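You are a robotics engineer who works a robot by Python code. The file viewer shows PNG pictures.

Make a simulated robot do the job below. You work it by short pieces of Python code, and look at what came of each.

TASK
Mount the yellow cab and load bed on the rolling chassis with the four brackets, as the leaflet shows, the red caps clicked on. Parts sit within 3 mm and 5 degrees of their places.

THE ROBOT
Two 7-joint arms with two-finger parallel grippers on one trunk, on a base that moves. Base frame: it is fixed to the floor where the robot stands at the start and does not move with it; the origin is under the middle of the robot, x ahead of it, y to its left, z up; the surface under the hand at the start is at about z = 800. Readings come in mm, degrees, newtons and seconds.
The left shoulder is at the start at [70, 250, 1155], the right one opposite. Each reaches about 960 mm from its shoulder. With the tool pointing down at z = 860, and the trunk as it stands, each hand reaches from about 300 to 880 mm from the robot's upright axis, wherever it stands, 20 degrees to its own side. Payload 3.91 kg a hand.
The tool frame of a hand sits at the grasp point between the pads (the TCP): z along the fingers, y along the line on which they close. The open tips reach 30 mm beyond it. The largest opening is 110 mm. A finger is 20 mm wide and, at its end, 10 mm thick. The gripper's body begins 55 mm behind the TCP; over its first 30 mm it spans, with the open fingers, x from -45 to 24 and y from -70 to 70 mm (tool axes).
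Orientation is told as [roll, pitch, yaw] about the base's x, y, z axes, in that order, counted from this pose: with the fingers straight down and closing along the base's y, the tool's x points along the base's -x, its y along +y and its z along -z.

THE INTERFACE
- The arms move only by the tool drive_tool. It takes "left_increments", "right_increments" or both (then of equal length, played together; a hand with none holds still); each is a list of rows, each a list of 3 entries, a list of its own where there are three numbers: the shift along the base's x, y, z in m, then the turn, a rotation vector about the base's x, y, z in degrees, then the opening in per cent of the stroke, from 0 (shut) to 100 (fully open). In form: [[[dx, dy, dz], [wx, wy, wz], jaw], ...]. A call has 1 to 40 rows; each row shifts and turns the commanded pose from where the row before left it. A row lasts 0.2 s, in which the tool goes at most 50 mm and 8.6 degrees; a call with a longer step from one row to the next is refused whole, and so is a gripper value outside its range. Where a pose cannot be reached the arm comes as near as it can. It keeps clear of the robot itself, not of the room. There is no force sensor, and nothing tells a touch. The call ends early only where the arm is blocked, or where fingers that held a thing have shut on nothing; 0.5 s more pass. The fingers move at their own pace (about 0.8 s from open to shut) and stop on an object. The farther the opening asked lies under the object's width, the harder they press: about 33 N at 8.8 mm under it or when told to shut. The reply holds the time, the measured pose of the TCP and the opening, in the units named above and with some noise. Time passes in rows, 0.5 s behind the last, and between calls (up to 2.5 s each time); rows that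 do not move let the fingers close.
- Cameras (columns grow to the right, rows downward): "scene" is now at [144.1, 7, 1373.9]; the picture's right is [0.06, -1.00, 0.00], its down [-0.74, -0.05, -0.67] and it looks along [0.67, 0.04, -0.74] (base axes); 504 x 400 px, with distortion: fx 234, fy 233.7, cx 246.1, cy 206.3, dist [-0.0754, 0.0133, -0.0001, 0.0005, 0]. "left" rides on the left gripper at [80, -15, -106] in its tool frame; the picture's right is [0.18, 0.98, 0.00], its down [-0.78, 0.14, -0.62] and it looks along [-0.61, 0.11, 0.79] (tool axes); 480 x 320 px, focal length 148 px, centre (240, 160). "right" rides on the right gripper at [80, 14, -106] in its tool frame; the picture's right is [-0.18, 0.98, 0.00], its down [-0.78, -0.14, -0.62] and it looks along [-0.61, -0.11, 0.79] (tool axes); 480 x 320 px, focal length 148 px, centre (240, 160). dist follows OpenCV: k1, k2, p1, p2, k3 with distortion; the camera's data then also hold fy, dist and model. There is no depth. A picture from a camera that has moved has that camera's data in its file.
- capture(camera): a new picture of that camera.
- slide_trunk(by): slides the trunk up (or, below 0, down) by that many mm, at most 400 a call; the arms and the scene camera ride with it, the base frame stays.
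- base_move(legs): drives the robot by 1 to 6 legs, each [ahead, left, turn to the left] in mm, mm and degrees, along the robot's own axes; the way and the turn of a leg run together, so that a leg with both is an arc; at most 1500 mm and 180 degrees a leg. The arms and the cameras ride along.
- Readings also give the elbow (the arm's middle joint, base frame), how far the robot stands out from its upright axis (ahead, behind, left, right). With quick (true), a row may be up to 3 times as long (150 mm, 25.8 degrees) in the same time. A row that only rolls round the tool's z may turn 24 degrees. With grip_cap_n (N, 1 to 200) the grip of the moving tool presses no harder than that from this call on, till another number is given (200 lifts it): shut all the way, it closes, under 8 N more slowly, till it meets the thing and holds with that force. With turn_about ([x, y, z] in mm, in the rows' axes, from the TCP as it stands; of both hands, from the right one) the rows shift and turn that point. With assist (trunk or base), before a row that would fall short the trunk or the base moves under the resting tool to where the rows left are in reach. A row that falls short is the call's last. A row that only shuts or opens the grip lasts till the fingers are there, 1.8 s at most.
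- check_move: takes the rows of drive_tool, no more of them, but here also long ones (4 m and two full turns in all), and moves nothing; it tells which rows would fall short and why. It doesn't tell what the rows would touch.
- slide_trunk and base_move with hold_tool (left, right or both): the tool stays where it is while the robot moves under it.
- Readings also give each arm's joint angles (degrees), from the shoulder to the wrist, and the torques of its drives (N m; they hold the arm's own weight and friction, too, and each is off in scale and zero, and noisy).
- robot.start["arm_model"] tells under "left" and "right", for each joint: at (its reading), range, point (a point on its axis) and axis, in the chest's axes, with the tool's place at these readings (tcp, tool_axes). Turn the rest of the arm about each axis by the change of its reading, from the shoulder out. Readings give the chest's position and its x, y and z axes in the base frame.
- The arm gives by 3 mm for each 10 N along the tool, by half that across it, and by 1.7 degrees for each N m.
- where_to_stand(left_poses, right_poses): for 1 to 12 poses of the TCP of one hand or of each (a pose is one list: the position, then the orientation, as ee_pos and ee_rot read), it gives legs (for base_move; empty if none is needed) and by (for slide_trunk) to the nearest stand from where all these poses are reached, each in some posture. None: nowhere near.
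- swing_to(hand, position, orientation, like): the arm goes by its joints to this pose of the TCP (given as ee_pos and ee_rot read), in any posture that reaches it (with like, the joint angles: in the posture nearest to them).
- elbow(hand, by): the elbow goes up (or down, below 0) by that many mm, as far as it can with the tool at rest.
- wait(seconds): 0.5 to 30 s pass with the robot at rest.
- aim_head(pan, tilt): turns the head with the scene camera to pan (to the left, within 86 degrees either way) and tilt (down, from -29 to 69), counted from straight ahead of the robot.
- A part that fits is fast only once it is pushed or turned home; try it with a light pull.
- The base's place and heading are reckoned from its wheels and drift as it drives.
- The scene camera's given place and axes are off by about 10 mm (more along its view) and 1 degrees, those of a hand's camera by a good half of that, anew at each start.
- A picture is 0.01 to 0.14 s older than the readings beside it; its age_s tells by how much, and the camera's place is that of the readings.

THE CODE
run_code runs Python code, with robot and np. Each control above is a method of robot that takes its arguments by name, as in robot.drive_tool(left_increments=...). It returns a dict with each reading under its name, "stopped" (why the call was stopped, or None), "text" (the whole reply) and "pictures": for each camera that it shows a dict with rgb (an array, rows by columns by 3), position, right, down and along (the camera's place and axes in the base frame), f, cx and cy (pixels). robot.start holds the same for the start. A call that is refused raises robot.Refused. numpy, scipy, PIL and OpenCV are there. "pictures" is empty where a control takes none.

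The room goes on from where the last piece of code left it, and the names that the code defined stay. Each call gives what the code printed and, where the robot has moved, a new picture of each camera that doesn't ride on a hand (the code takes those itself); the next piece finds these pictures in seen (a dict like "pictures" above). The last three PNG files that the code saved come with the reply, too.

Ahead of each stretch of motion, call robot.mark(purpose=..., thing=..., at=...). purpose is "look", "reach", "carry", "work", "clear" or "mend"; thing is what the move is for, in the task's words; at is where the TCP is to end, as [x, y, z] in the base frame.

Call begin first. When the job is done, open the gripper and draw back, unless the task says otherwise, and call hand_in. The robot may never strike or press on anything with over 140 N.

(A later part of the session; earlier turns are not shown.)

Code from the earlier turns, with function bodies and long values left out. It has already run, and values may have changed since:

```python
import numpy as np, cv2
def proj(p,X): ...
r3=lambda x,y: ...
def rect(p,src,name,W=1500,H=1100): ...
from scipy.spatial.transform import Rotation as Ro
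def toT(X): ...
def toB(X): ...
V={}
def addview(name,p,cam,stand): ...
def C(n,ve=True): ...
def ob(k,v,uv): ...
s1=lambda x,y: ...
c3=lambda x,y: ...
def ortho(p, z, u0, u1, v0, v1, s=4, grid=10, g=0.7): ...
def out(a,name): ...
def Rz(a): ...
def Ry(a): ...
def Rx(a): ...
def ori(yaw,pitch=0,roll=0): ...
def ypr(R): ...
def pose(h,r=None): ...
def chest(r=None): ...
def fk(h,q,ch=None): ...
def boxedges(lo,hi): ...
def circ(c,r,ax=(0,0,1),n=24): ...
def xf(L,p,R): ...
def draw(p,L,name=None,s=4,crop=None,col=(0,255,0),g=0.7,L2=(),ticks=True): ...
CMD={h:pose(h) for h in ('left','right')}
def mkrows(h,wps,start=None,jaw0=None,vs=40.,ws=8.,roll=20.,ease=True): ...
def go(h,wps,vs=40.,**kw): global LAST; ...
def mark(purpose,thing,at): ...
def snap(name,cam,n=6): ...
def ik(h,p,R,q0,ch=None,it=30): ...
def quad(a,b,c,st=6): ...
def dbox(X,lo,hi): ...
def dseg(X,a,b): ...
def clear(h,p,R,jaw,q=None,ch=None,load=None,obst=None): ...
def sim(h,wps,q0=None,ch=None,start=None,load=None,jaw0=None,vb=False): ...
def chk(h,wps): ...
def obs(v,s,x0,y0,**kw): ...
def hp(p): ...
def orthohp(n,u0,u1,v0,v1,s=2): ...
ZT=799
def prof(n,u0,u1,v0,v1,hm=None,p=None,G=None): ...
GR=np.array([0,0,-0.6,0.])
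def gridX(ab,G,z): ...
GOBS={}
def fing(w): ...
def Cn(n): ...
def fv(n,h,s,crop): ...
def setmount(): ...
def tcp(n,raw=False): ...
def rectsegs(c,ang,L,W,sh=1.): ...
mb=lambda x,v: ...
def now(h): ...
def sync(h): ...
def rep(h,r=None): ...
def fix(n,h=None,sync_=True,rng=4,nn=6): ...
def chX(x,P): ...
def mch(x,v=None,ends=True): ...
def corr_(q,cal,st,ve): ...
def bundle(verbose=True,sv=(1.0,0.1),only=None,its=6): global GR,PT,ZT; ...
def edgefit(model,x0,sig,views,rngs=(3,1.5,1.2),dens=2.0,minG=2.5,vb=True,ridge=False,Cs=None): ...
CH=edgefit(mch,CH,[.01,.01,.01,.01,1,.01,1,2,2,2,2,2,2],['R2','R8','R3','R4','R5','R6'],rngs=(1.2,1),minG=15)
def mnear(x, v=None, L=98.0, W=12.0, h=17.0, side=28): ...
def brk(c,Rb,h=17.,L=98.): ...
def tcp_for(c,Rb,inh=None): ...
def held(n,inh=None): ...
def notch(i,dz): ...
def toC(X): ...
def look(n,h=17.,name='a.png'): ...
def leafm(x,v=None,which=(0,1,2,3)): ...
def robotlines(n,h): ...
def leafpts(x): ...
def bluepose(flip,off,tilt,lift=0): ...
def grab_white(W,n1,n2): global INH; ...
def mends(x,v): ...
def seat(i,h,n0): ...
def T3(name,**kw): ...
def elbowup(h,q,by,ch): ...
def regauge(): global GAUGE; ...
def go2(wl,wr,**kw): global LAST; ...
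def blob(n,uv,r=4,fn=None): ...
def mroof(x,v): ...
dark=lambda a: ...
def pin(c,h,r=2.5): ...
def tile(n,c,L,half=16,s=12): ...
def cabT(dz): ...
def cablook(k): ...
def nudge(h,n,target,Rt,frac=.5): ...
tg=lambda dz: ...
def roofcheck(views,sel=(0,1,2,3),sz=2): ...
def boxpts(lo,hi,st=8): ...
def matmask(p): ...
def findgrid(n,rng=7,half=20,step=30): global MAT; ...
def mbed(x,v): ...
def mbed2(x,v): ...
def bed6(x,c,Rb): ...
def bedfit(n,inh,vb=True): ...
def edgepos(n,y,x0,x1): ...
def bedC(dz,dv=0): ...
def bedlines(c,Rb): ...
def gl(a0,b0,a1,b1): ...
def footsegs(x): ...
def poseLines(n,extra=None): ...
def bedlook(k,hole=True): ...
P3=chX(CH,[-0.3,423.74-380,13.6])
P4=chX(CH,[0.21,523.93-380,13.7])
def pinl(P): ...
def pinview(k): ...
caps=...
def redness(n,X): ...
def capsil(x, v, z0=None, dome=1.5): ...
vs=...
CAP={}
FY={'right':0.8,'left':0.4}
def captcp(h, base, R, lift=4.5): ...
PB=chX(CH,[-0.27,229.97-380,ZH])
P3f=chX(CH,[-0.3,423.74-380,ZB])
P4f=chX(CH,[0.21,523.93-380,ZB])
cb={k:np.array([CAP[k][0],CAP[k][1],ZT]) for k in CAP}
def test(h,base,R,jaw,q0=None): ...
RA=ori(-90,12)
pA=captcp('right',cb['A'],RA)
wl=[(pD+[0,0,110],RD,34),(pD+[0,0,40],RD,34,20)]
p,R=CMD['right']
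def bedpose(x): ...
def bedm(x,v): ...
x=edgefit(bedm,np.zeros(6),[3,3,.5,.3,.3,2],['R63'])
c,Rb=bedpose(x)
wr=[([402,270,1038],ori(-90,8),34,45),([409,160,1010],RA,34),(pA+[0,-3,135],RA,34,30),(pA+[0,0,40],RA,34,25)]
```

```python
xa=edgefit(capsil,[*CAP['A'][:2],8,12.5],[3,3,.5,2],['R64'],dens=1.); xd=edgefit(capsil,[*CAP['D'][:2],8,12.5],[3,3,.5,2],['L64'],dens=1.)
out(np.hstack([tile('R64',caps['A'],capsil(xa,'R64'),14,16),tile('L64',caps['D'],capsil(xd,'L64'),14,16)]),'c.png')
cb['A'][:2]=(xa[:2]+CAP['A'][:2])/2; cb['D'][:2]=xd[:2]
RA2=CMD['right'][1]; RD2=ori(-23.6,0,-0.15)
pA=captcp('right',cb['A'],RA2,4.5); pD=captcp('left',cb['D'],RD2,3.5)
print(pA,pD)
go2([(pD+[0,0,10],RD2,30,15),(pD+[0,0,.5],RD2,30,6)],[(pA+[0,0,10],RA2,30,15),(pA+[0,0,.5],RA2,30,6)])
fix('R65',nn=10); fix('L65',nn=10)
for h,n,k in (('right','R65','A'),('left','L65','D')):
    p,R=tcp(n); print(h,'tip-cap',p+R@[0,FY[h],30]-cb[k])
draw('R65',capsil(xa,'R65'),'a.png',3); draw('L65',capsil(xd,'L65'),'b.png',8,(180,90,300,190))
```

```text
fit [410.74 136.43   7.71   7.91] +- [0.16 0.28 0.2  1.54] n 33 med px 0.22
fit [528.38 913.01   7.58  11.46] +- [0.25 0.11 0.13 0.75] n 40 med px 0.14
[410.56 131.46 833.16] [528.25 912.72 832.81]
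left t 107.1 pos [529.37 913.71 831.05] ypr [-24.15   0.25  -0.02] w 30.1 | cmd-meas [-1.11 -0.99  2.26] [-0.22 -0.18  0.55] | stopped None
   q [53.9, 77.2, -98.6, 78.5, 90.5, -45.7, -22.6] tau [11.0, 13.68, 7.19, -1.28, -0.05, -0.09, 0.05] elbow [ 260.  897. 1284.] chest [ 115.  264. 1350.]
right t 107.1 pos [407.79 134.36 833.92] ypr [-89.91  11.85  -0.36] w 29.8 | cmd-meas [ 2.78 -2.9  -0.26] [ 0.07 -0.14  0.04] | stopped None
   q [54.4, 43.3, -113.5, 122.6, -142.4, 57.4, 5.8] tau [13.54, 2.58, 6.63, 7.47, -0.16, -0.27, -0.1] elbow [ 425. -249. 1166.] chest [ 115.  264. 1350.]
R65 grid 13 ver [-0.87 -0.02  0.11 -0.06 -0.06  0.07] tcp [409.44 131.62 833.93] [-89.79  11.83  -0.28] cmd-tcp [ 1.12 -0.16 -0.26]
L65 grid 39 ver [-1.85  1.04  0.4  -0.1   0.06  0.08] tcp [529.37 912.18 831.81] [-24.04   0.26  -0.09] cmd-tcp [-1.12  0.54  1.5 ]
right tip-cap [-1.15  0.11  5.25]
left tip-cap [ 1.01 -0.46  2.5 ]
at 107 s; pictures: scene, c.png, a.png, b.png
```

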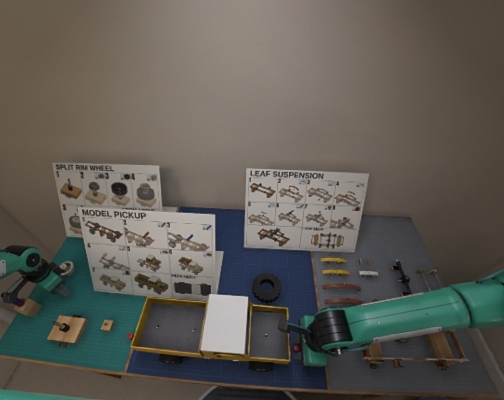

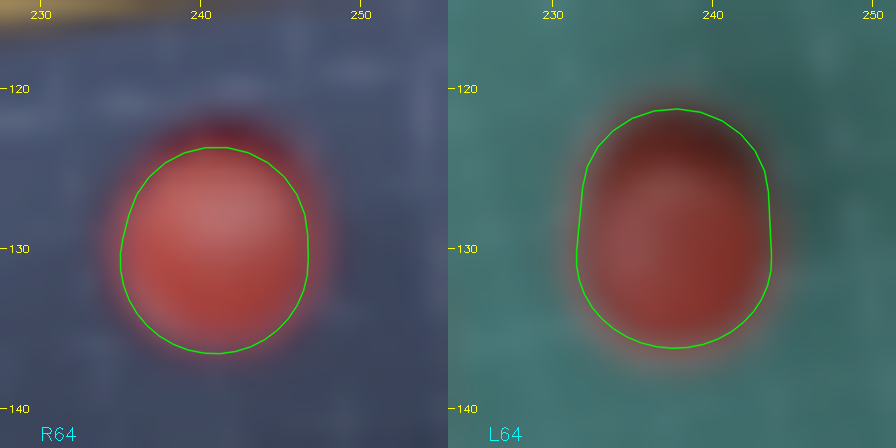

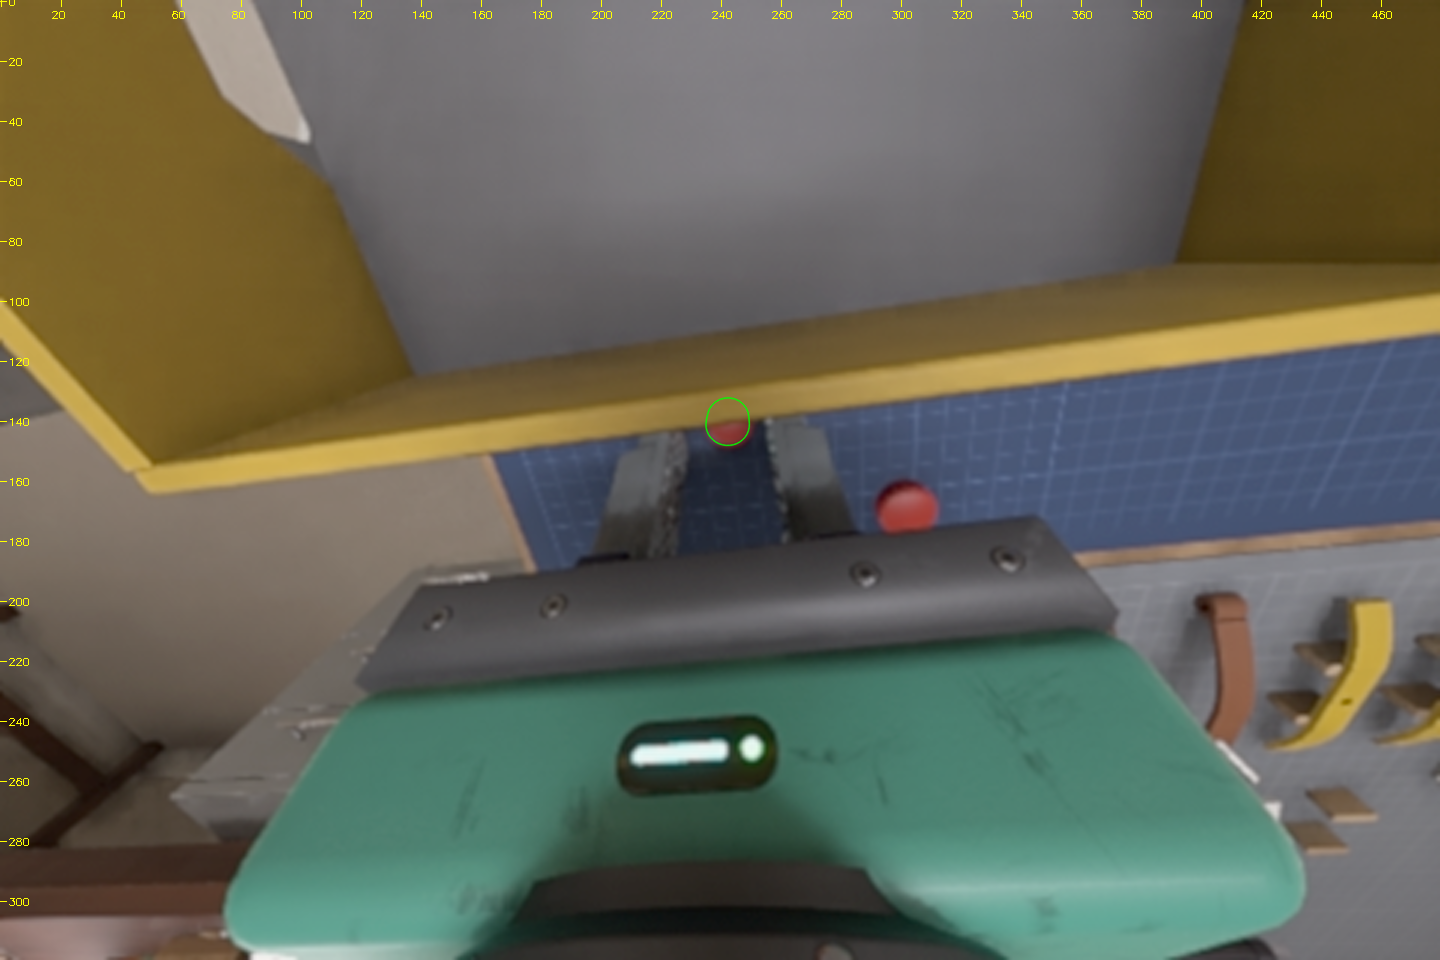

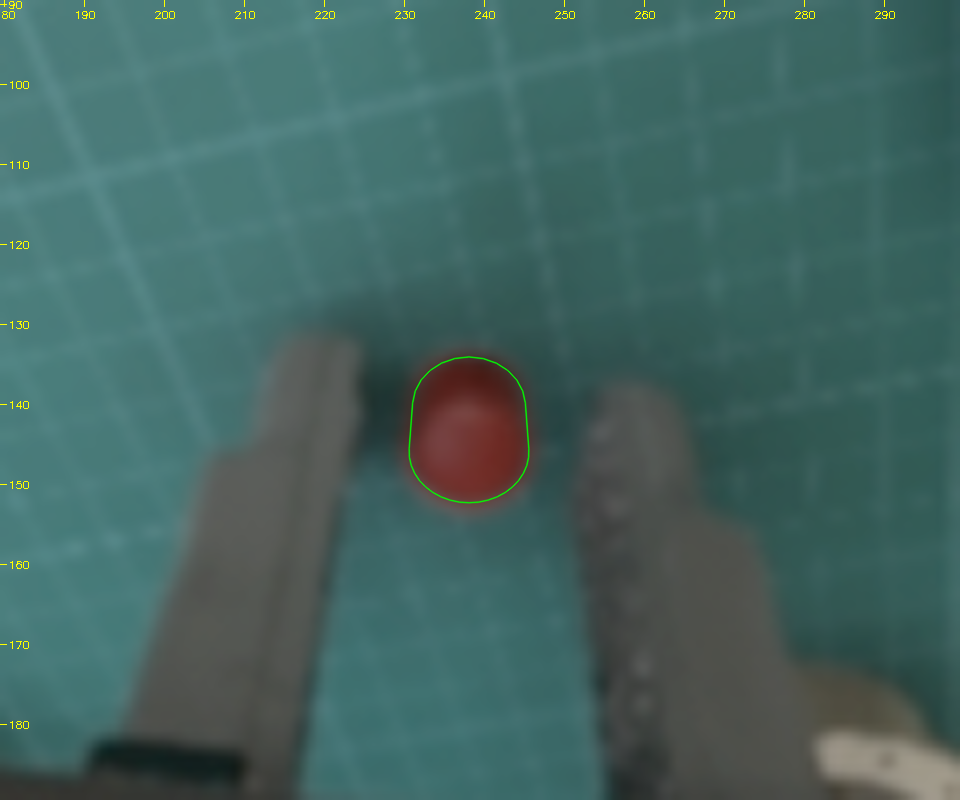

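```python
p,R=CMD['right']
go2([(None,None,30),(None,None,30),(None,None,0)],[(p+[1.2,.6,-1.2],R,30),(None,None,30),(None,None,0)])
fix('R66',nn=10); fix('L66',nn=12)
for h,n,k in (('right','R66','A'),('left','L66','D')):
    p,R=tcp(n); print(h,'tip-cap',p+R@[0,FY[h],30]-cb[k])
out(np.hstack([draw('R66',[],None,10,(205,115,275,175)),draw('L66',[],None,10,(205,115,275,175))]),'b.png')
```

```text
left t 108.6 pos [529.88 914.76 831.77] ypr [-24.11  -0.05   0.01] w 14.8 | cmd-meas [-0.51 -2.58  0.04] [0.03 0.32 0.07] | stopped None
   q [53.8, 77.4, -98.5, 78.7, 90.4, -45.3, -22.6] tau [10.36, 12.6, 7.38, -1.27, -0.05, -0.12, 0.02] elbow [ 261.  898. 1286.] chest [ 115.  264. 1350.]
right t 108.6 pos [408.42 135.61 832.48] ypr [-89.87  12.25  -0.53] w 14.9 | cmd-meas [ 2.22 -3.39  0.25] [-0.42 -0.24  0.03] | stopped None
   q [54.3, 43.3, -113.4, 122.2, -142.2, 56.8, 5.5] tau [13.11, 2.0, 6.13, 7.46, -0.14, -0.26, -0.05] elbow [ 421. -247. 1167.] chest [ 115.  264. 1350.]
R66 grid 17 ver [-0.48 -0.36  0.23 -0.04 -0.15 -0.05] tcp [410.54 132.62 832.56] [-89.85  12.25  -0.35] cmd-tcp [ 0.1  -0.4   0.16]
L66 grid 38 ver [-1.86 -0.05 -0.09 -0.04  0.01  0.03] tcp [529.96 912.18 832.08] [-24.05  -0.06   0.01] cmd-tcp [-0.59  0.   -0.28]
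right tip-cap [-0.08  1.32  3.93]
left tip-cap [ 1.77 -0.48  2.78]
at 109 s; pictures: scene, b.png
```

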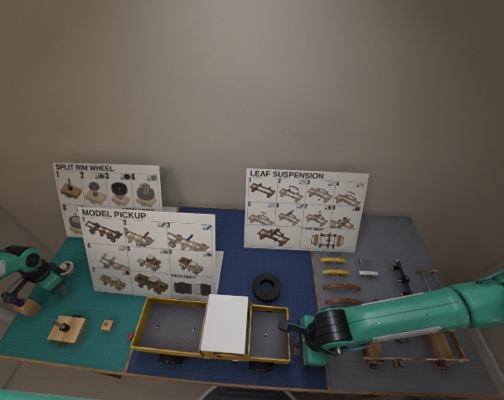

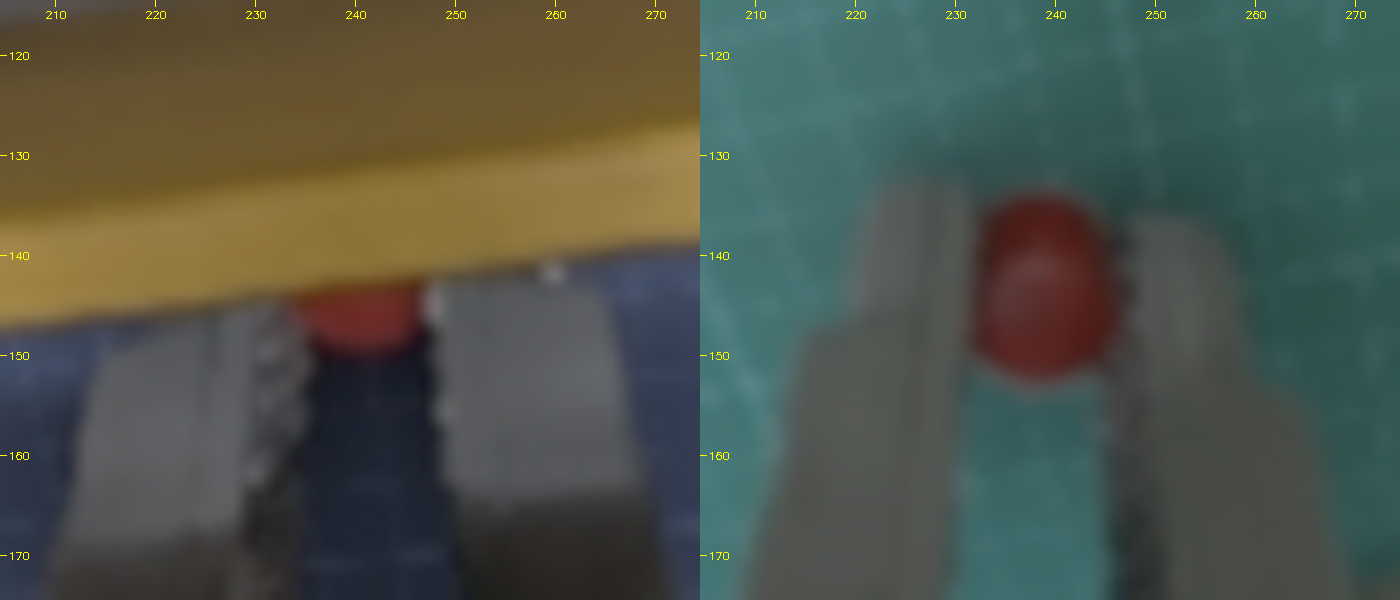

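```python
def mkinh(n,base,h):
    p,R=tcp(n); t=R.T@(np.array(base)-p); t[1]=FY[h]; return [t,R.T@np.array([0,0,1.])]
IC={'right':mkinh('R66',[411.6,138.5,ZT],'right'),'left':mkinh('L66',[528.4,913.0,ZT],'left')}
print(IC)
def capat(h,base,R): return np.array(base,float)-R@IC[h][0]
def level(h,R):
    a=R@IC[h][1]; ax=np.cross(a,[0,0,1.]); return Ro.from_rotvec(ax).as_matrix()@R
RA3=level('right',CMD['right'][1]); RP4=level('left',ori(-80))
pr=CMD['right'][0]; pl=CMD['left'][0]
tB=capat('right',PB,RA3); t4=capat('left',P4f,RP4)
wr=[(pr+[0,-2,30],None,0,15),([412,136,965],RA3,0,35),([417,170,995],RA3,0,25),([423,212,990],RA3,0,22),(tB+[0,0,55],RA3,0,15),(tB+[0,0,22],RA3,0,12)]
wl=[(pl+[0,0,30],None,0,15),([510,905,965],ori(-28),0,40),([460,790,1000],ori(-50),0,45),([435,600,1000],ori(-76),0,48),(t4+[0,15,70],RP4,0,35),(t4+[0,0,48],RP4,0,28),(t4+[0,0,22],RP4,0,13)]
sim('right',wr); chk('right',wr); sim('left',wl); chk('left',wl)
```

```text
{'right': [array([-1.31,  0.8 , 33.73]), array([ 0.21, -0.01, -0.98])], 'left': [array([ 1.79,  0.4 , 32.77]), array([-0.,  0., -1.])]}
q [  63.   31. -107.  128. -130.   70.   14.] elbow [ 495. -174. 1186.] 15 {'leaf1': (197, 'body', 14), 'leaf2': (281, 'body', 0), 'leaf3': (493, 'body', 14), 'wall': (371, 'up', 10), 'cab': (24, 'cam', 0), 'green': (538, 'cam', 14), 'bed': (123, 'cam', 14), 'chas': (23, 'fing', 3)}
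15 every row is in reach
q [ 56.  64. -98. 135.  51. -75.  -3.] elbow [ 336.  865. 1240.] 21 {'leaf1': (52, 'body', 0), 'leaf2': (359, 'body', 20), 'leaf3': (183, 'body', 0), 'wall': (358, 'body', 0), 'cab': (87, 'body', 20), 'green': (27, 'body', 0), 'bed': (27, 'fing', 19), 'chas': (42, 'fing', 20)}
17 every row is in reach
at 109 s; pictures: scene
```

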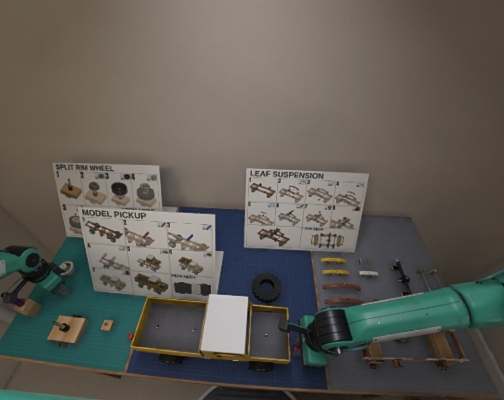

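```python
mark('carry','red caps',tB)
go2(wl,wr)
fix('R67',nn=12); fix('L67',nn=12); fix('S67',nn=10)
def capw(h,n):
    p,R=tcp(n); return p+R@IC[h][0],R@IC[h][1]
def capl(h,n,H=11.5):
    b,a=capw(h,n); return [circ(b,8,a),circ(b+a*H,8,a)]
PBb=chX(CH,[-0.27,229.97-380,5.5])
for h,n,T in (('right','R67',PB),('left','L67',P4f)):
    b,a=capw(h,n); print(h,b-T,np.degrees(a[:2]))
draw('R67',capl('right','R67')+pinl(PBb)[:1],'a.png',3); draw('L67',capl('left','L67')+pinl(P4)[:1],'b.png',3)
out(np.hstack([draw('R67',capl('right','R67')+pinl(PBb)[:1],None,10,(205,105,275,165)),draw('L67',capl('left','L67')+pinl(P4)[:1],None,10,(205,105,275,165))]),'c.png')
```

```text
left t 112.5 pos [427.57 523.52 940.93] ypr [-80.04  -0.07   0.16] w 14.8 | cmd-meas [ 1.27 -1.41  2.65] [-0.02  0.15  0.04] | stopped None
   q [57.0, 64.3, -99.6, 136.2, 50.2, -75.0, -1.6] tau [10.57, 6.46, 5.85, 4.71, -0.16, 0.0, 0.07] elbow [ 333.  865. 1240.] chest [ 116.  264. 1350.]
right t 112.5 pos [424.01 228.33 935.33] ypr [-89.88  12.37  -0.41] w 14.9 | cmd-meas [ 0.66 -4.23  0.32] [-0.12 -0.06  0.01] | stopped None
   q [63.2, 30.4, -106.9, 128.4, -130.4, 70.4, 14.9] tau [16.99, -0.35, 8.16, 5.93, -0.12, -0.42, -0.14] elbow [ 499. -173. 1185.] chest [ 116.  264. 1350.]
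R67 grid 42 ver [-0.9  -0.15  0.1  -0.14  0.01 -0.01] tcp [425.32 225.25 935.49] [-89.85  12.26  -0.4 ] cmd-tcp [-0.65 -1.15  0.16]
L67 grid 10 ver [-1.83  0.07  0.09 -0.    0.07  0.05] tcp [427.77 520.99 941.11] [-79.96  -0.03   0.12] cmd-tcp [1.07 1.13 2.47]
S67 grid 32 ver [-0.34 -0.08  0.23 -0.   -0.01 -0.05]
right [ 0.63  1.16 21.84] [ 0.05 -0.01]
left [-1.02 -1.1  19.53] [-0.1  -0.05]
at 112 s; pictures: scene, a.png, b.png, c.png
```

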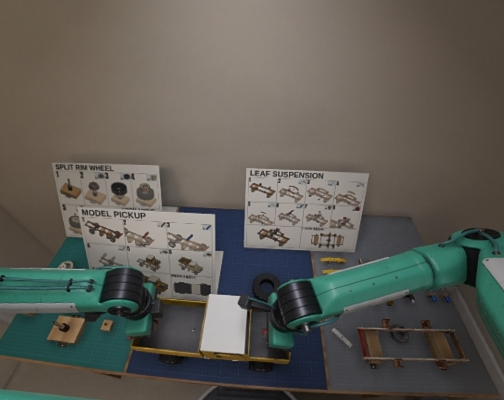

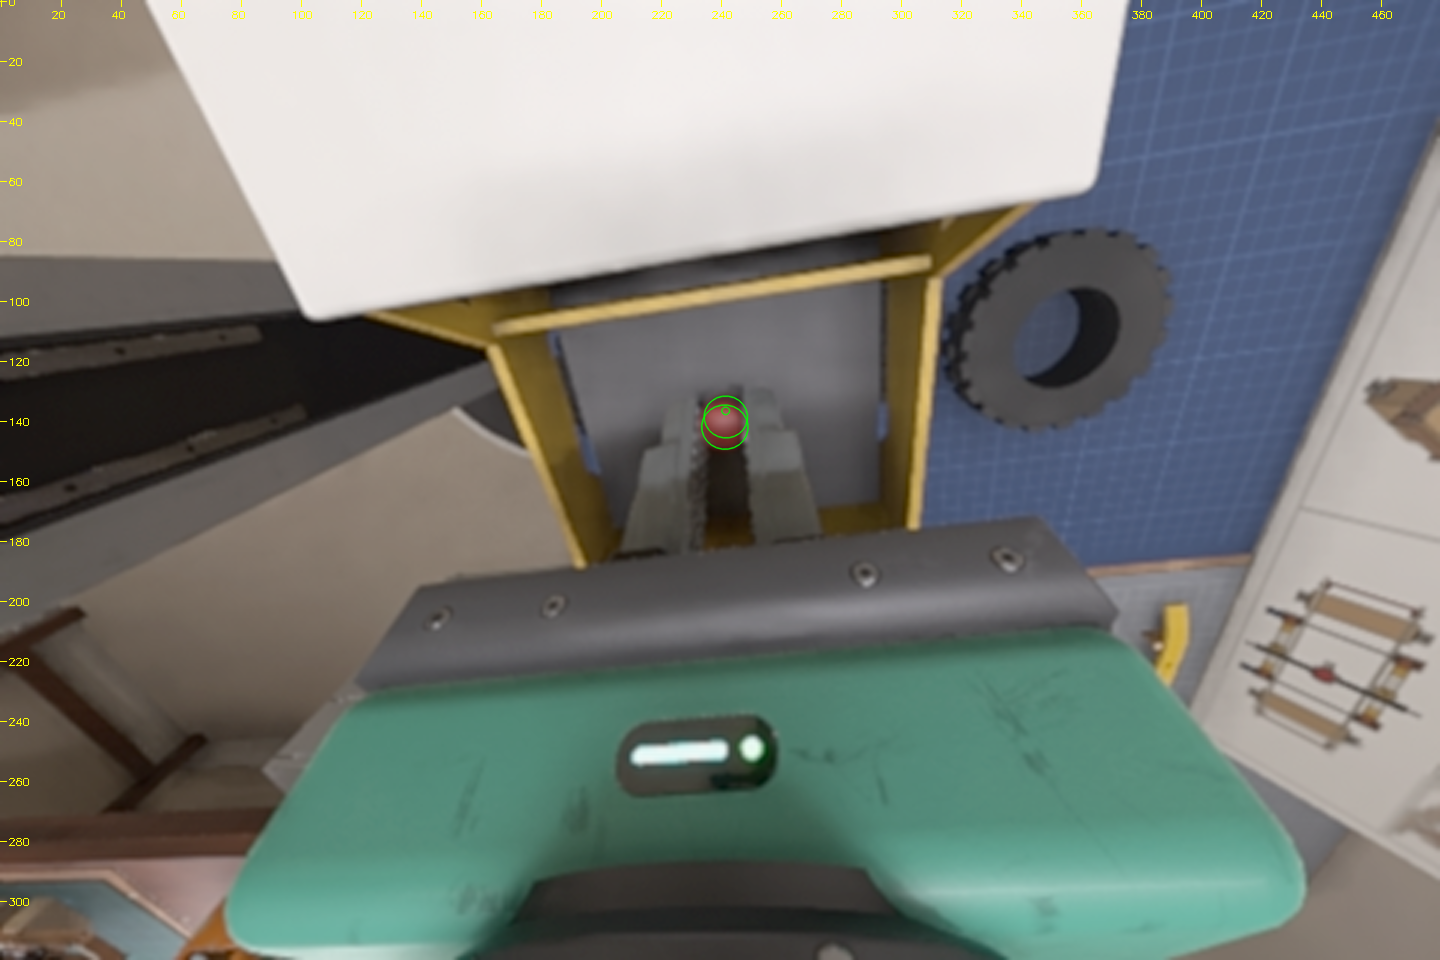

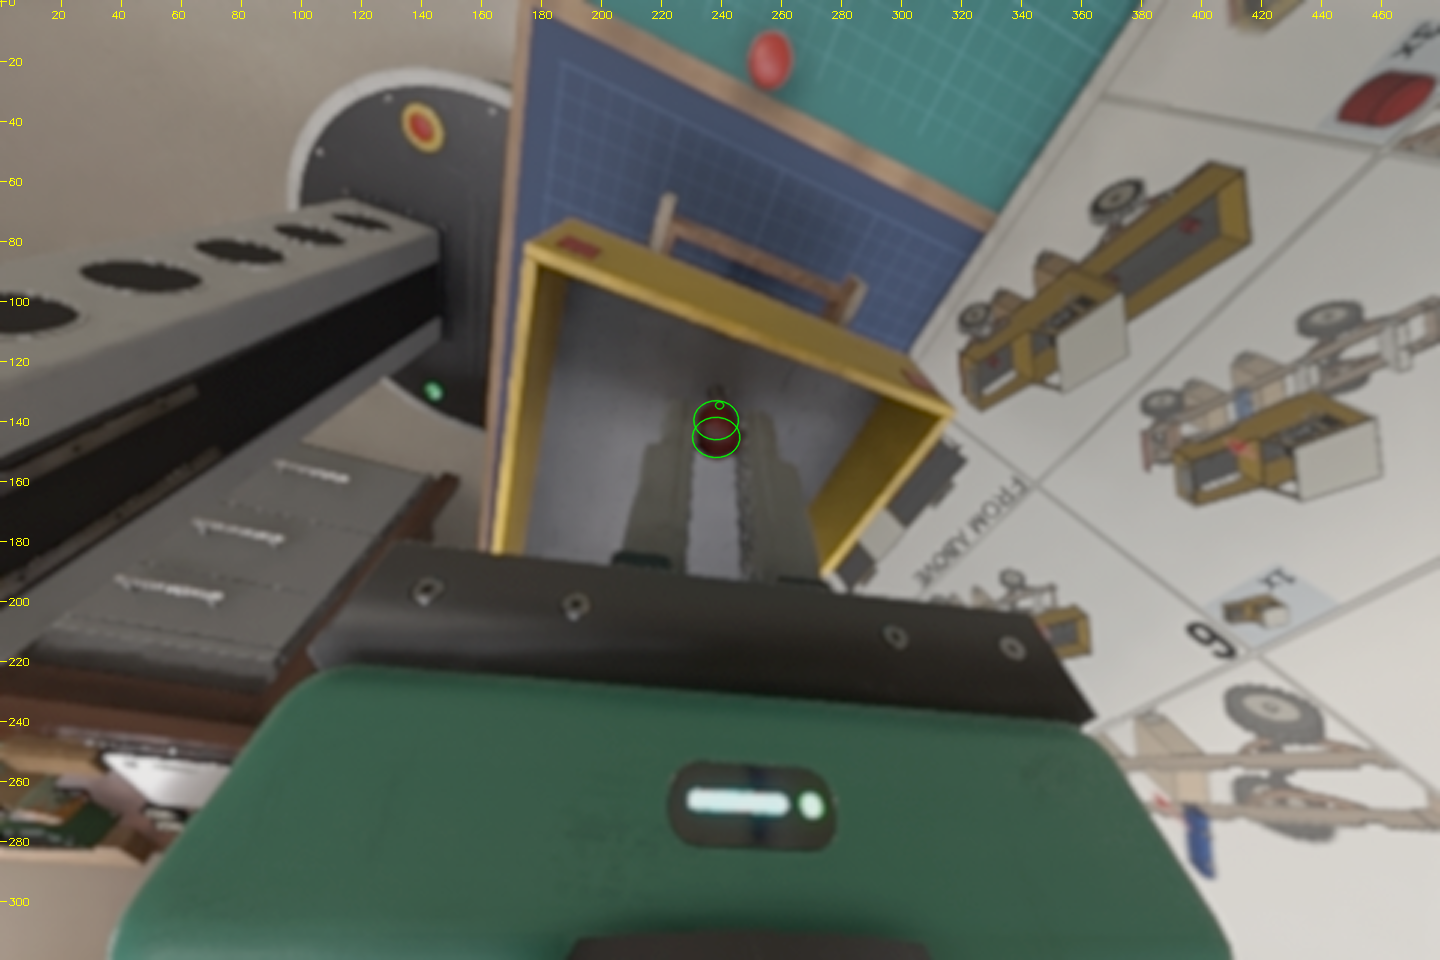

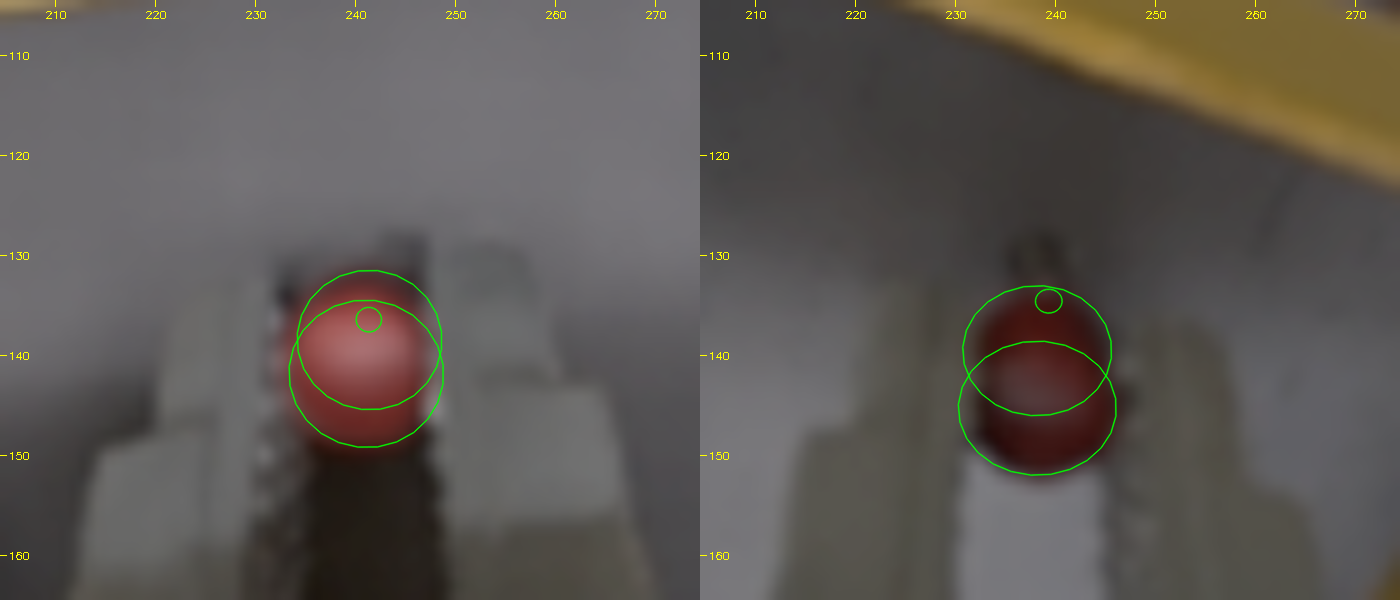

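```python
def enh(n,crop,L=(),s=14,lo=2,hi=98):
    p=dict(C(n)); a=p['rgb'].astype(np.float32); x0,y0,x1,y1=crop; c=a[y0:y1,x0:x1]; l,h=np.percentile(c,[lo,hi])
    p['rgb']=np.clip((a-l)/(h-l)*255,0,255).astype(p['rgb'].dtype); return draw(p,L,None,s,crop,g=1.0)
def pinfull(P): return [circ(P+[0,0,2.7],2.5),circ(P+[0,0,12],1.5)]
out(np.hstack([enh('L67',(222,120,256,158),pinfull(P4)+capl('left','L67')),enh('L67',(222,120,256,158)),enh('R67',(224,120,258,158))]),'a.png')
ab,uv=GOBS['L67']; print(uv, proj(C('L67'),gridX(ab,GR,ZT))-uv)
xc=edgefit(capsil,[*CAP['C'][:2],8,11.5],[3,3,.3,.3],['L67'],dens=1.)
xc2=edgefit(capsil,[*CAP['C'][:2],8,11.5],[3,3,.3,.3],vs['C'],dens=1.)
draw('L67',bedlines(bedC(0),Rz(CH[1]))+[x for x in gridX(ab,GR,ZT)],'b.png',7,(150,0,350,190))
roofcheck(['R67'],sel=(0,1,2,3))
```

```text
[[195.8   62.11]
 [199.95  47.07]
 [220.78  52.57]
 [244.34  59.9 ]
 [263.3   68.97]
 [281.2   76.57]
 [298.62  88.47]
 [287.66  17.72]
 [309.45  23.53]
 [330.08  30.53]] [[-0.11  0.12]
 [-0.09 -0.04]
 [ 0.06  0.03]
 [ 0.05  0.03]
 [ 0.08 -0.04]
 [-0.04 -0.09]
 [ 0.03 -0.06]
 [ 0.06  0.05]
 [-0.08 -0.03]
 [-0.01  0.01]]
fit [412.89 627.74   7.97  11.45] +- [0.11 0.13 0.09 0.3 ] n 33 med px 0.22
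fit [413.19 628.44   7.77  11.12] +- [0.06 0.08 0.05 0.23] n 224 med px 0.11
roof [  0.22 230.41  -0.96] -0.07127901714784313
at 112 s; pictures: a.png, b.png
```

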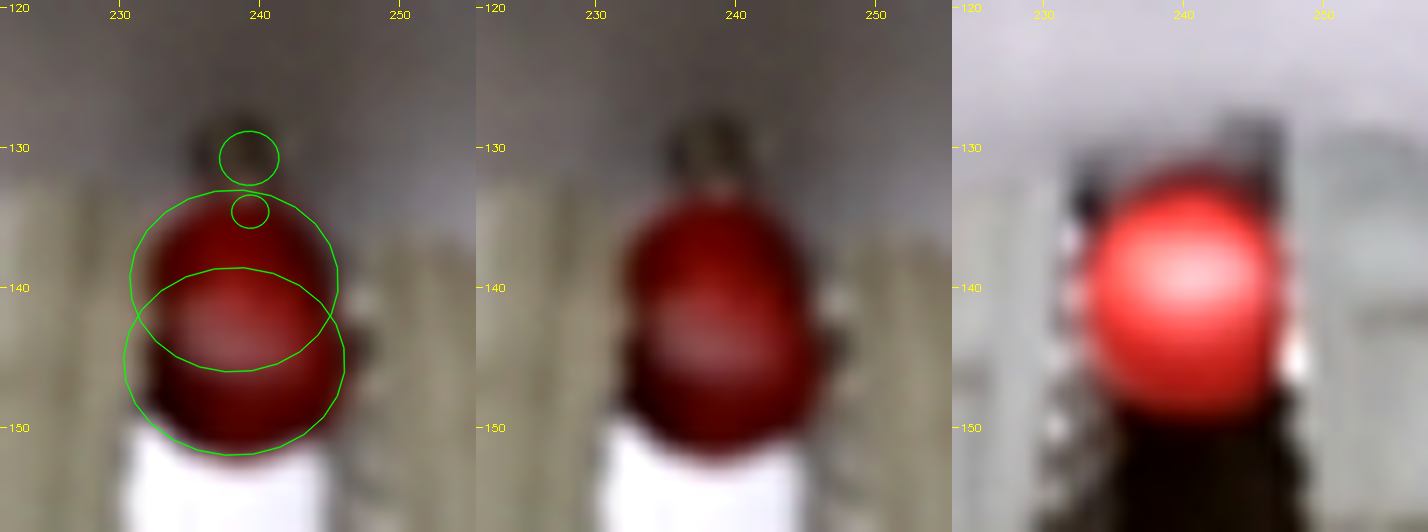

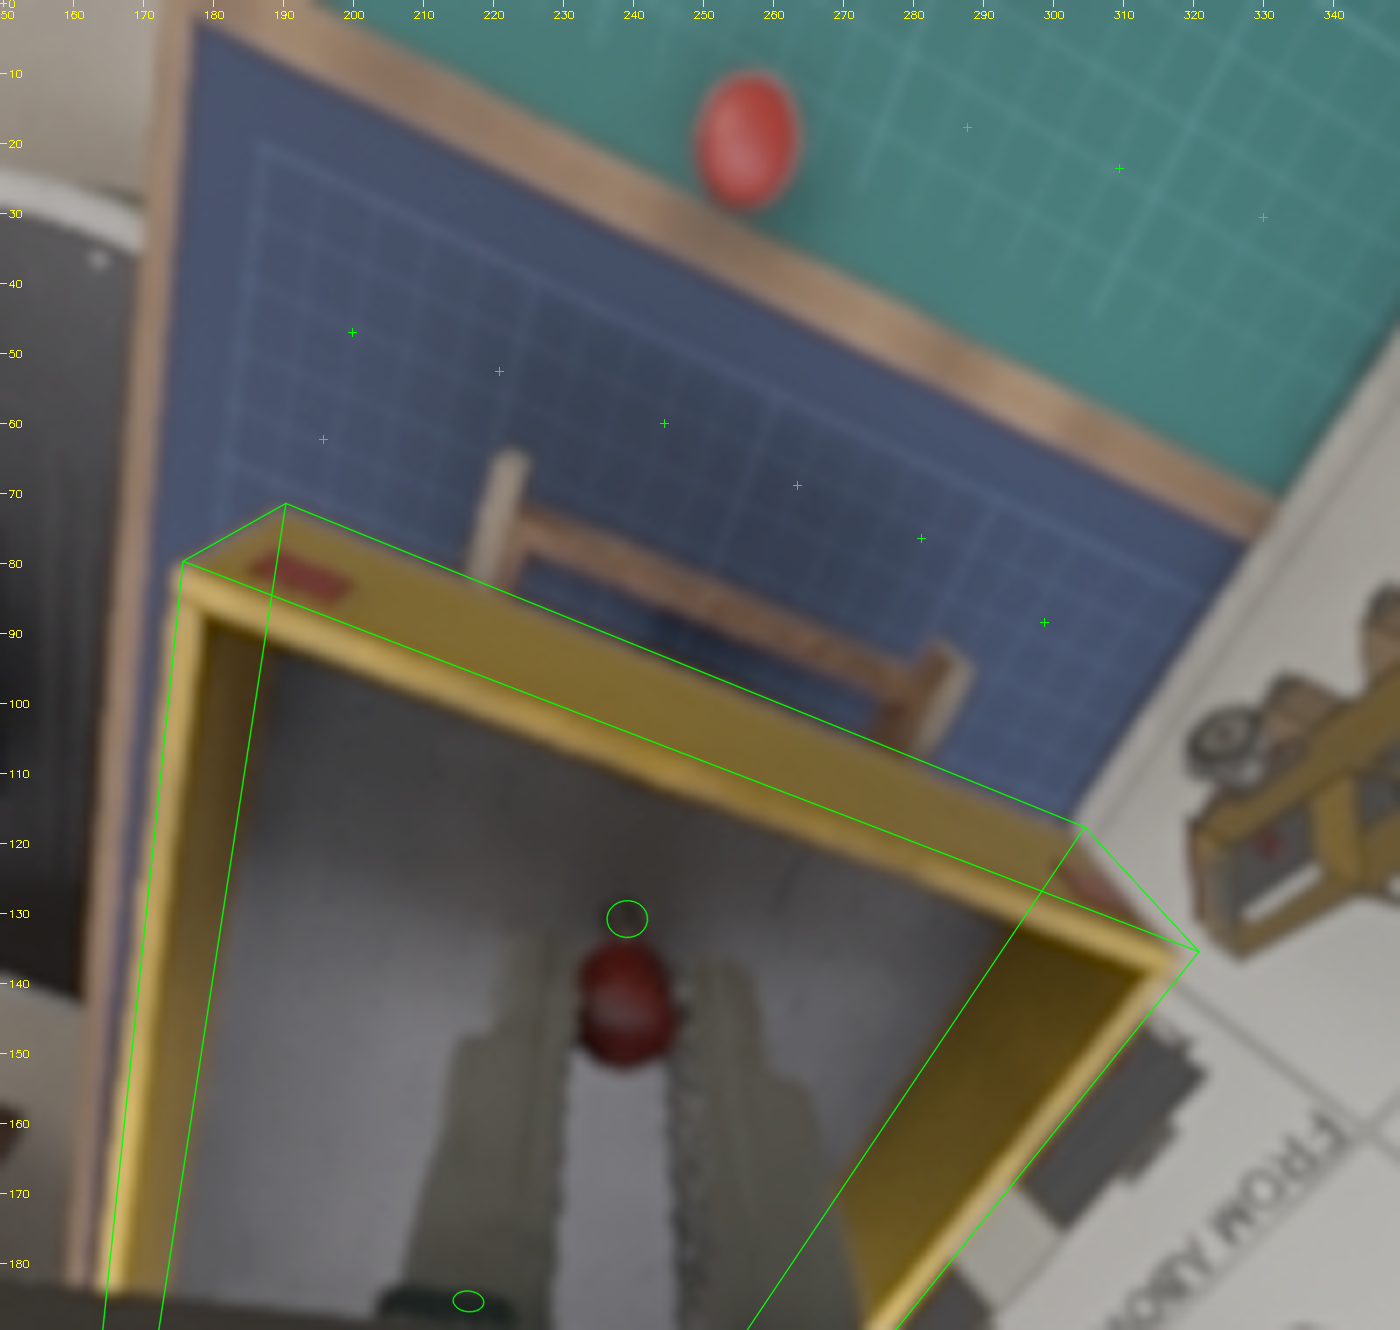

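```python
T4=P4f+[-0.5,0.2,0]; TB=PB+[0.1,0.1,0]
def st(k,hs=('right','left')):
    for h in hs:
        n=h[0].upper()+str(k); fix(n,nn=12); b,a=capw(h,n); print('   ',h,'cap-target',b-TG[h],np.degrees(a[:2]))
TG={'right':TB,'left':T4}
go2([(capat('left',T4+[0,0,11.5],CMD['left'][1]),None,0,4)],[(capat('right',TB+[0,0,11.5],CMD['right'][1]),None,0,4)])
st(68)
out(np.hstack([enh('L68',(222,120,256,158),pinfull(P4)+capl('left','L68')),enh('L68',(222,120,256,158)),enh('R68',(224,120,258,158))]),'a.png')
```

```text
left t 113.5 pos [428.38 526.8  935.23] ypr [-80.03   0.08   0.15] w 14.8 | cmd-meas [-0.1  -4.52 -2.14] [-0.11  0.01  0.07] | stopped None
   q [56.5, 64.5, -99.8, 135.4, 49.7, -74.2, -2.2] tau [10.56, 7.18, 5.98, 5.0, -0.14, 0.03, 0.07] elbow [ 332.  865. 1244.] chest [ 116.  264. 1350.]
right t 113.5 pos [422.24 227.56 924.77] ypr [-89.9   12.24  -0.48] w 14.9 | cmd-meas [ 2.56 -3.36  0.38] [ 0.02 -0.08  0.03] | stopped None
   q [62.3, 30.5, -107.4, 127.5, -131.5, 69.7, 14.6] tau [16.45, -0.11, 8.16, 6.32, -0.07, -0.39, -0.15] elbow [ 494. -172. 1180.] chest [ 116.  264. 1350.]
R68 grid 37 ver [-0.67 -0.47  0.48 -0.07 -0.13  0.04] tcp [424.13 224.3  925.21] [-89.79  12.21  -0.33] cmd-tcp [ 0.67 -0.1  -0.06]
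    right cap-target [-0.64  0.07 11.55] [-0.02  0.04]
L68 grid 10 ver [-1.57 -0.04 -0.58 -0.02  0.07  0.07] tcp [428.86 524.14 934.75] [-79.93   0.11   0.1 ] cmd-tcp [-0.58 -1.86 -1.67]
    left cap-target [ 0.55  1.93 13.18] [-0.06 -0.18]
at 114 s; pictures: scene, a.png
```

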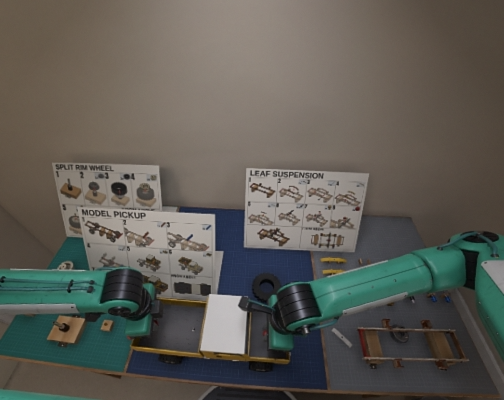

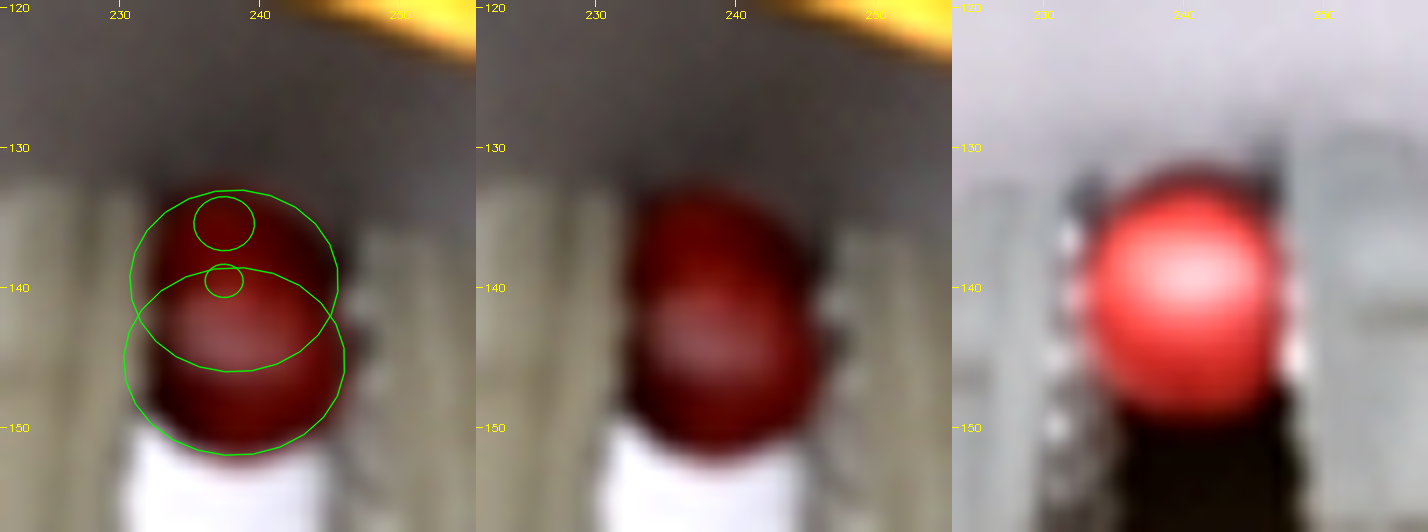

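```python
go2([(CMD['left'][0]+[-0.45,-1.6,-2.7],None,0,4)],[(CMD['right'][0]+[0.55,0,-1.5],None,0,4)])
st(69)
```

```text
left t 114.1 pos [427.38 524.11 932.54] ypr [-79.94   0.01   0.2 ] w 14.8 | cmd-meas [ 1.03 -1.57 -0.49] [0.08 0.12 0.01] | stopped None
   q [56.2, 64.1, -99.9, 135.3, 49.2, -74.2, -1.7] tau [10.42, 7.01, 5.99, 5.19, -0.09, -0.01, 0.06] elbow [ 338.  865. 1239.] chest [ 116.  264. 1350.]
right t 114.1 pos [422.86 226.22 923.83] ypr [-89.87  12.28  -0.45] w 14.9 | cmd-meas [ 1.82 -1.92 -0.12] [-0.07 -0.12  0.05] | stopped None
   q [62.1, 30.6, -107.5, 127.4, -131.7, 69.5, 14.5] tau [15.89, -0.58, 7.57, 6.65, -0.26, -0.45, -0.17] elbow [ 494. -171. 1179.] chest [ 116.  264. 1350.]
R69 grid 36 ver [-1.08  0.14 -0.05 -0.06 -0.09  0.03] tcp [424.24 223.6  923.73] [-89.78  12.25  -0.34] cmd-tcp [ 0.43  0.7  -0.03]
    right cap-target [-0.53 -0.6  10.09] [-0.01 -0.  ]
L69 grid 10 ver [-1.89  0.52 -0.23  0.    0.07 -0.01] tcp [427.45 522.02 932.38] [-79.92   0.05   0.16] cmd-tcp [ 0.96  0.52 -0.33]
    left cap-target [-0.82 -0.21 10.8 ] [-0.13 -0.14]
at 114 s; pictures: scene
```

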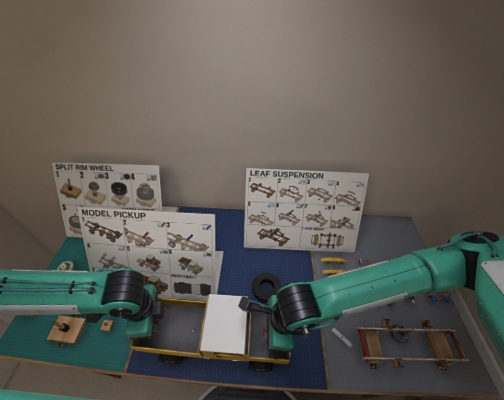

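```python
pl=CMD['left'][0]; pr=CMD['right'][0]
go2([(pl+[0.65,0.2,-1.2],None,0,2),(pl+[0.65,0.2,-5.2],None,0,2)],[(pr+[0.55,0.5,-0.6],None,0,2),(pr+[0.55,0.5,-4.6],None,0,2)])
st(70)
def two(k): out(np.hstack([enh(f'L{k}',(218,120,260,162),capl('left',f'L{k}')[1:]),enh(f'R{k}',(220,120,262,162),capl('right',f'R{k}')[1:])]),'a.png')
two(70)
```

```text
left t 115.1 pos [428.55 524.51 928.68] ypr [-80.04  -0.04   0.09] w 14.8 | cmd-meas [-0.45 -2.29 -1.5 ] [ 0.11 -0.06  0.13] | stopped None
   q [55.8, 63.9, -100.0, 134.6, 48.9, -73.7, -1.9] tau [11.12, 6.99, 5.71, 4.96, 0.0, -0.08, 0.04] elbow [ 338.  864. 1235.] chest [ 116.  264. 1350.]
right t 115.1 pos [424.27 226.05 918.92] ypr [-89.84  12.25  -0.31] w 14.9 | cmd-meas [ 0.52 -1.95  0.21] [0.   0.03 0.06] | stopped None
   q [61.7, 30.5, -107.7, 126.7, -132.2, 69.1, 14.2] tau [15.9, -0.8, 7.8, 6.49, -0.29, -0.54, -0.19] elbow [ 493. -174. 1175.] chest [ 116.  264. 1350.]
R70 grid 36 ver [-1.89  0.11 -0.58 -0.07  0.    0.04] tcp [424.65 223.39 918.32] [-89.77  12.21  -0.29] cmd-tcp [0.14 0.71 0.82]
    right cap-target [-0.09 -0.83  4.67] [-0.06  0.03]
L70 grid 9 ver [-2.08  0.85 -0.79  0.02  0.06  0.06] tcp [428.53 522.81 927.95] [-79.96   0.02   0.06] cmd-tcp [-0.43 -0.58 -0.76]
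    left cap-target [0.21 0.54 6.37] [-0.03 -0.09]
at 115 s; pictures: scene, a.png
```

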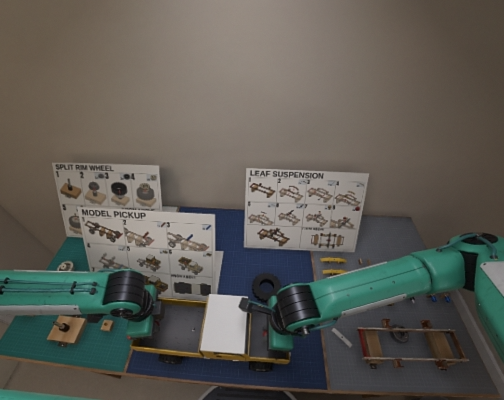

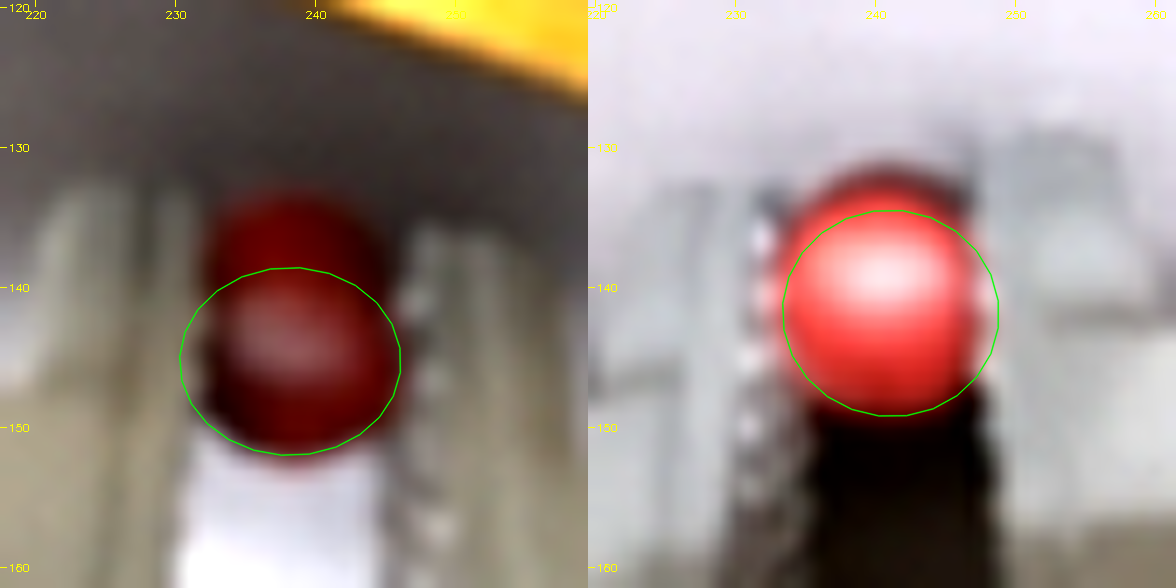

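```python
def st(k,hs=('right','left'),sync=True):
    for h in hs:
        n=h[0].upper()+str(k); fix(n,nn=12,sync_=sync); b,a=capw(h,n); print('   ',h,'cap-target',b-TG[h],np.degrees(a[:2]))
def force(h,n,n0):
    # wrench from torque differences
    q=np.array(V[n]['rd'][h+'_joint angles']); Pn,Ax,tp,tR=fk(h,q,None)
    J=np.array([np.cross(Ax[i],(tp+tR@[0,0,30]-Pn[i])/1000) for i in range(7)])
    d=np.array(V[n]['rd'][h+'_joint torques'])-V[n0]['rd'][h+'_joint torques']; w=1/np.array([.6,.6,.5,.35,.12,.1,.1])
    return np.linalg.lstsq(J*w[:,None],d*w,rcond=None)[0]
pl=CMD['left'][0]; pr=CMD['right'][0]
mark('work','red caps',tB)
go2([(pl+[-0.1,-0.3,-11.0],None,0,2.3)],[(pr+[0,0.4,-9.4],None,0,2)])
st(71,sync=False); two(71)
print(force('right','R71','R70'),force('left','L71','L70'))
```

```text
left t 116.3 pos [427.84 523.37 922.53] ypr [-80.01   0.11   0.33] w 14.8 | cmd-meas [ 0.59 -0.87 -5.58] [-0.14  0.25  0.06] | stopped None
   q [55.1, 63.5, -100.2, 133.8, 48.1, -73.2, -1.9] tau [6.15, 5.54, 2.8, 1.54, -0.05, 0.23, 0.03] elbow [ 337.  863. 1235.] chest [ 114.  263. 1350.]
right t 116.3 pos [423.37 227.09 914.28] ypr [-89.96  12.35  -0.16] w 15.0 | cmd-meas [ 1.28 -3.3  -5.36] [-0.14  0.12  0.22] | stopped None
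   q [61.2, 30.5, -107.9, 126.0, -132.6, 68.7, 13.8] tau [11.54, -1.51, 4.59, 3.16, -0.07, -0.72, -0.14] elbow [ 494. -172. 1172.] chest [ 114.  263. 1350.]
R71 grid 35 ver [-0.94 -0.85  0.   -0.11 -0.03  0.15] tcp [424.89 223.36 914.29] [-89.77  12.28  -0.11] cmd-tcp [-0.24  0.43 -5.37]
    right cap-target [ 0.26 -0.82  0.65] [-0.24 -0.04]
L71 grid 9 ver [-1.8   0.97 -0.47  0.01  0.08  0.04] tcp [428.04 521.76 922.12] [-79.94   0.16   0.28] cmd-tcp [ 0.39  0.75 -5.17]
    left cap-target [-0.17 -0.4   0.55] [-0.22 -0.27]
[ -0.94   4.13 -15.5 ] [  0.43  -1.53 -17.11]
at 116 s; pictures: scene, a.png
```

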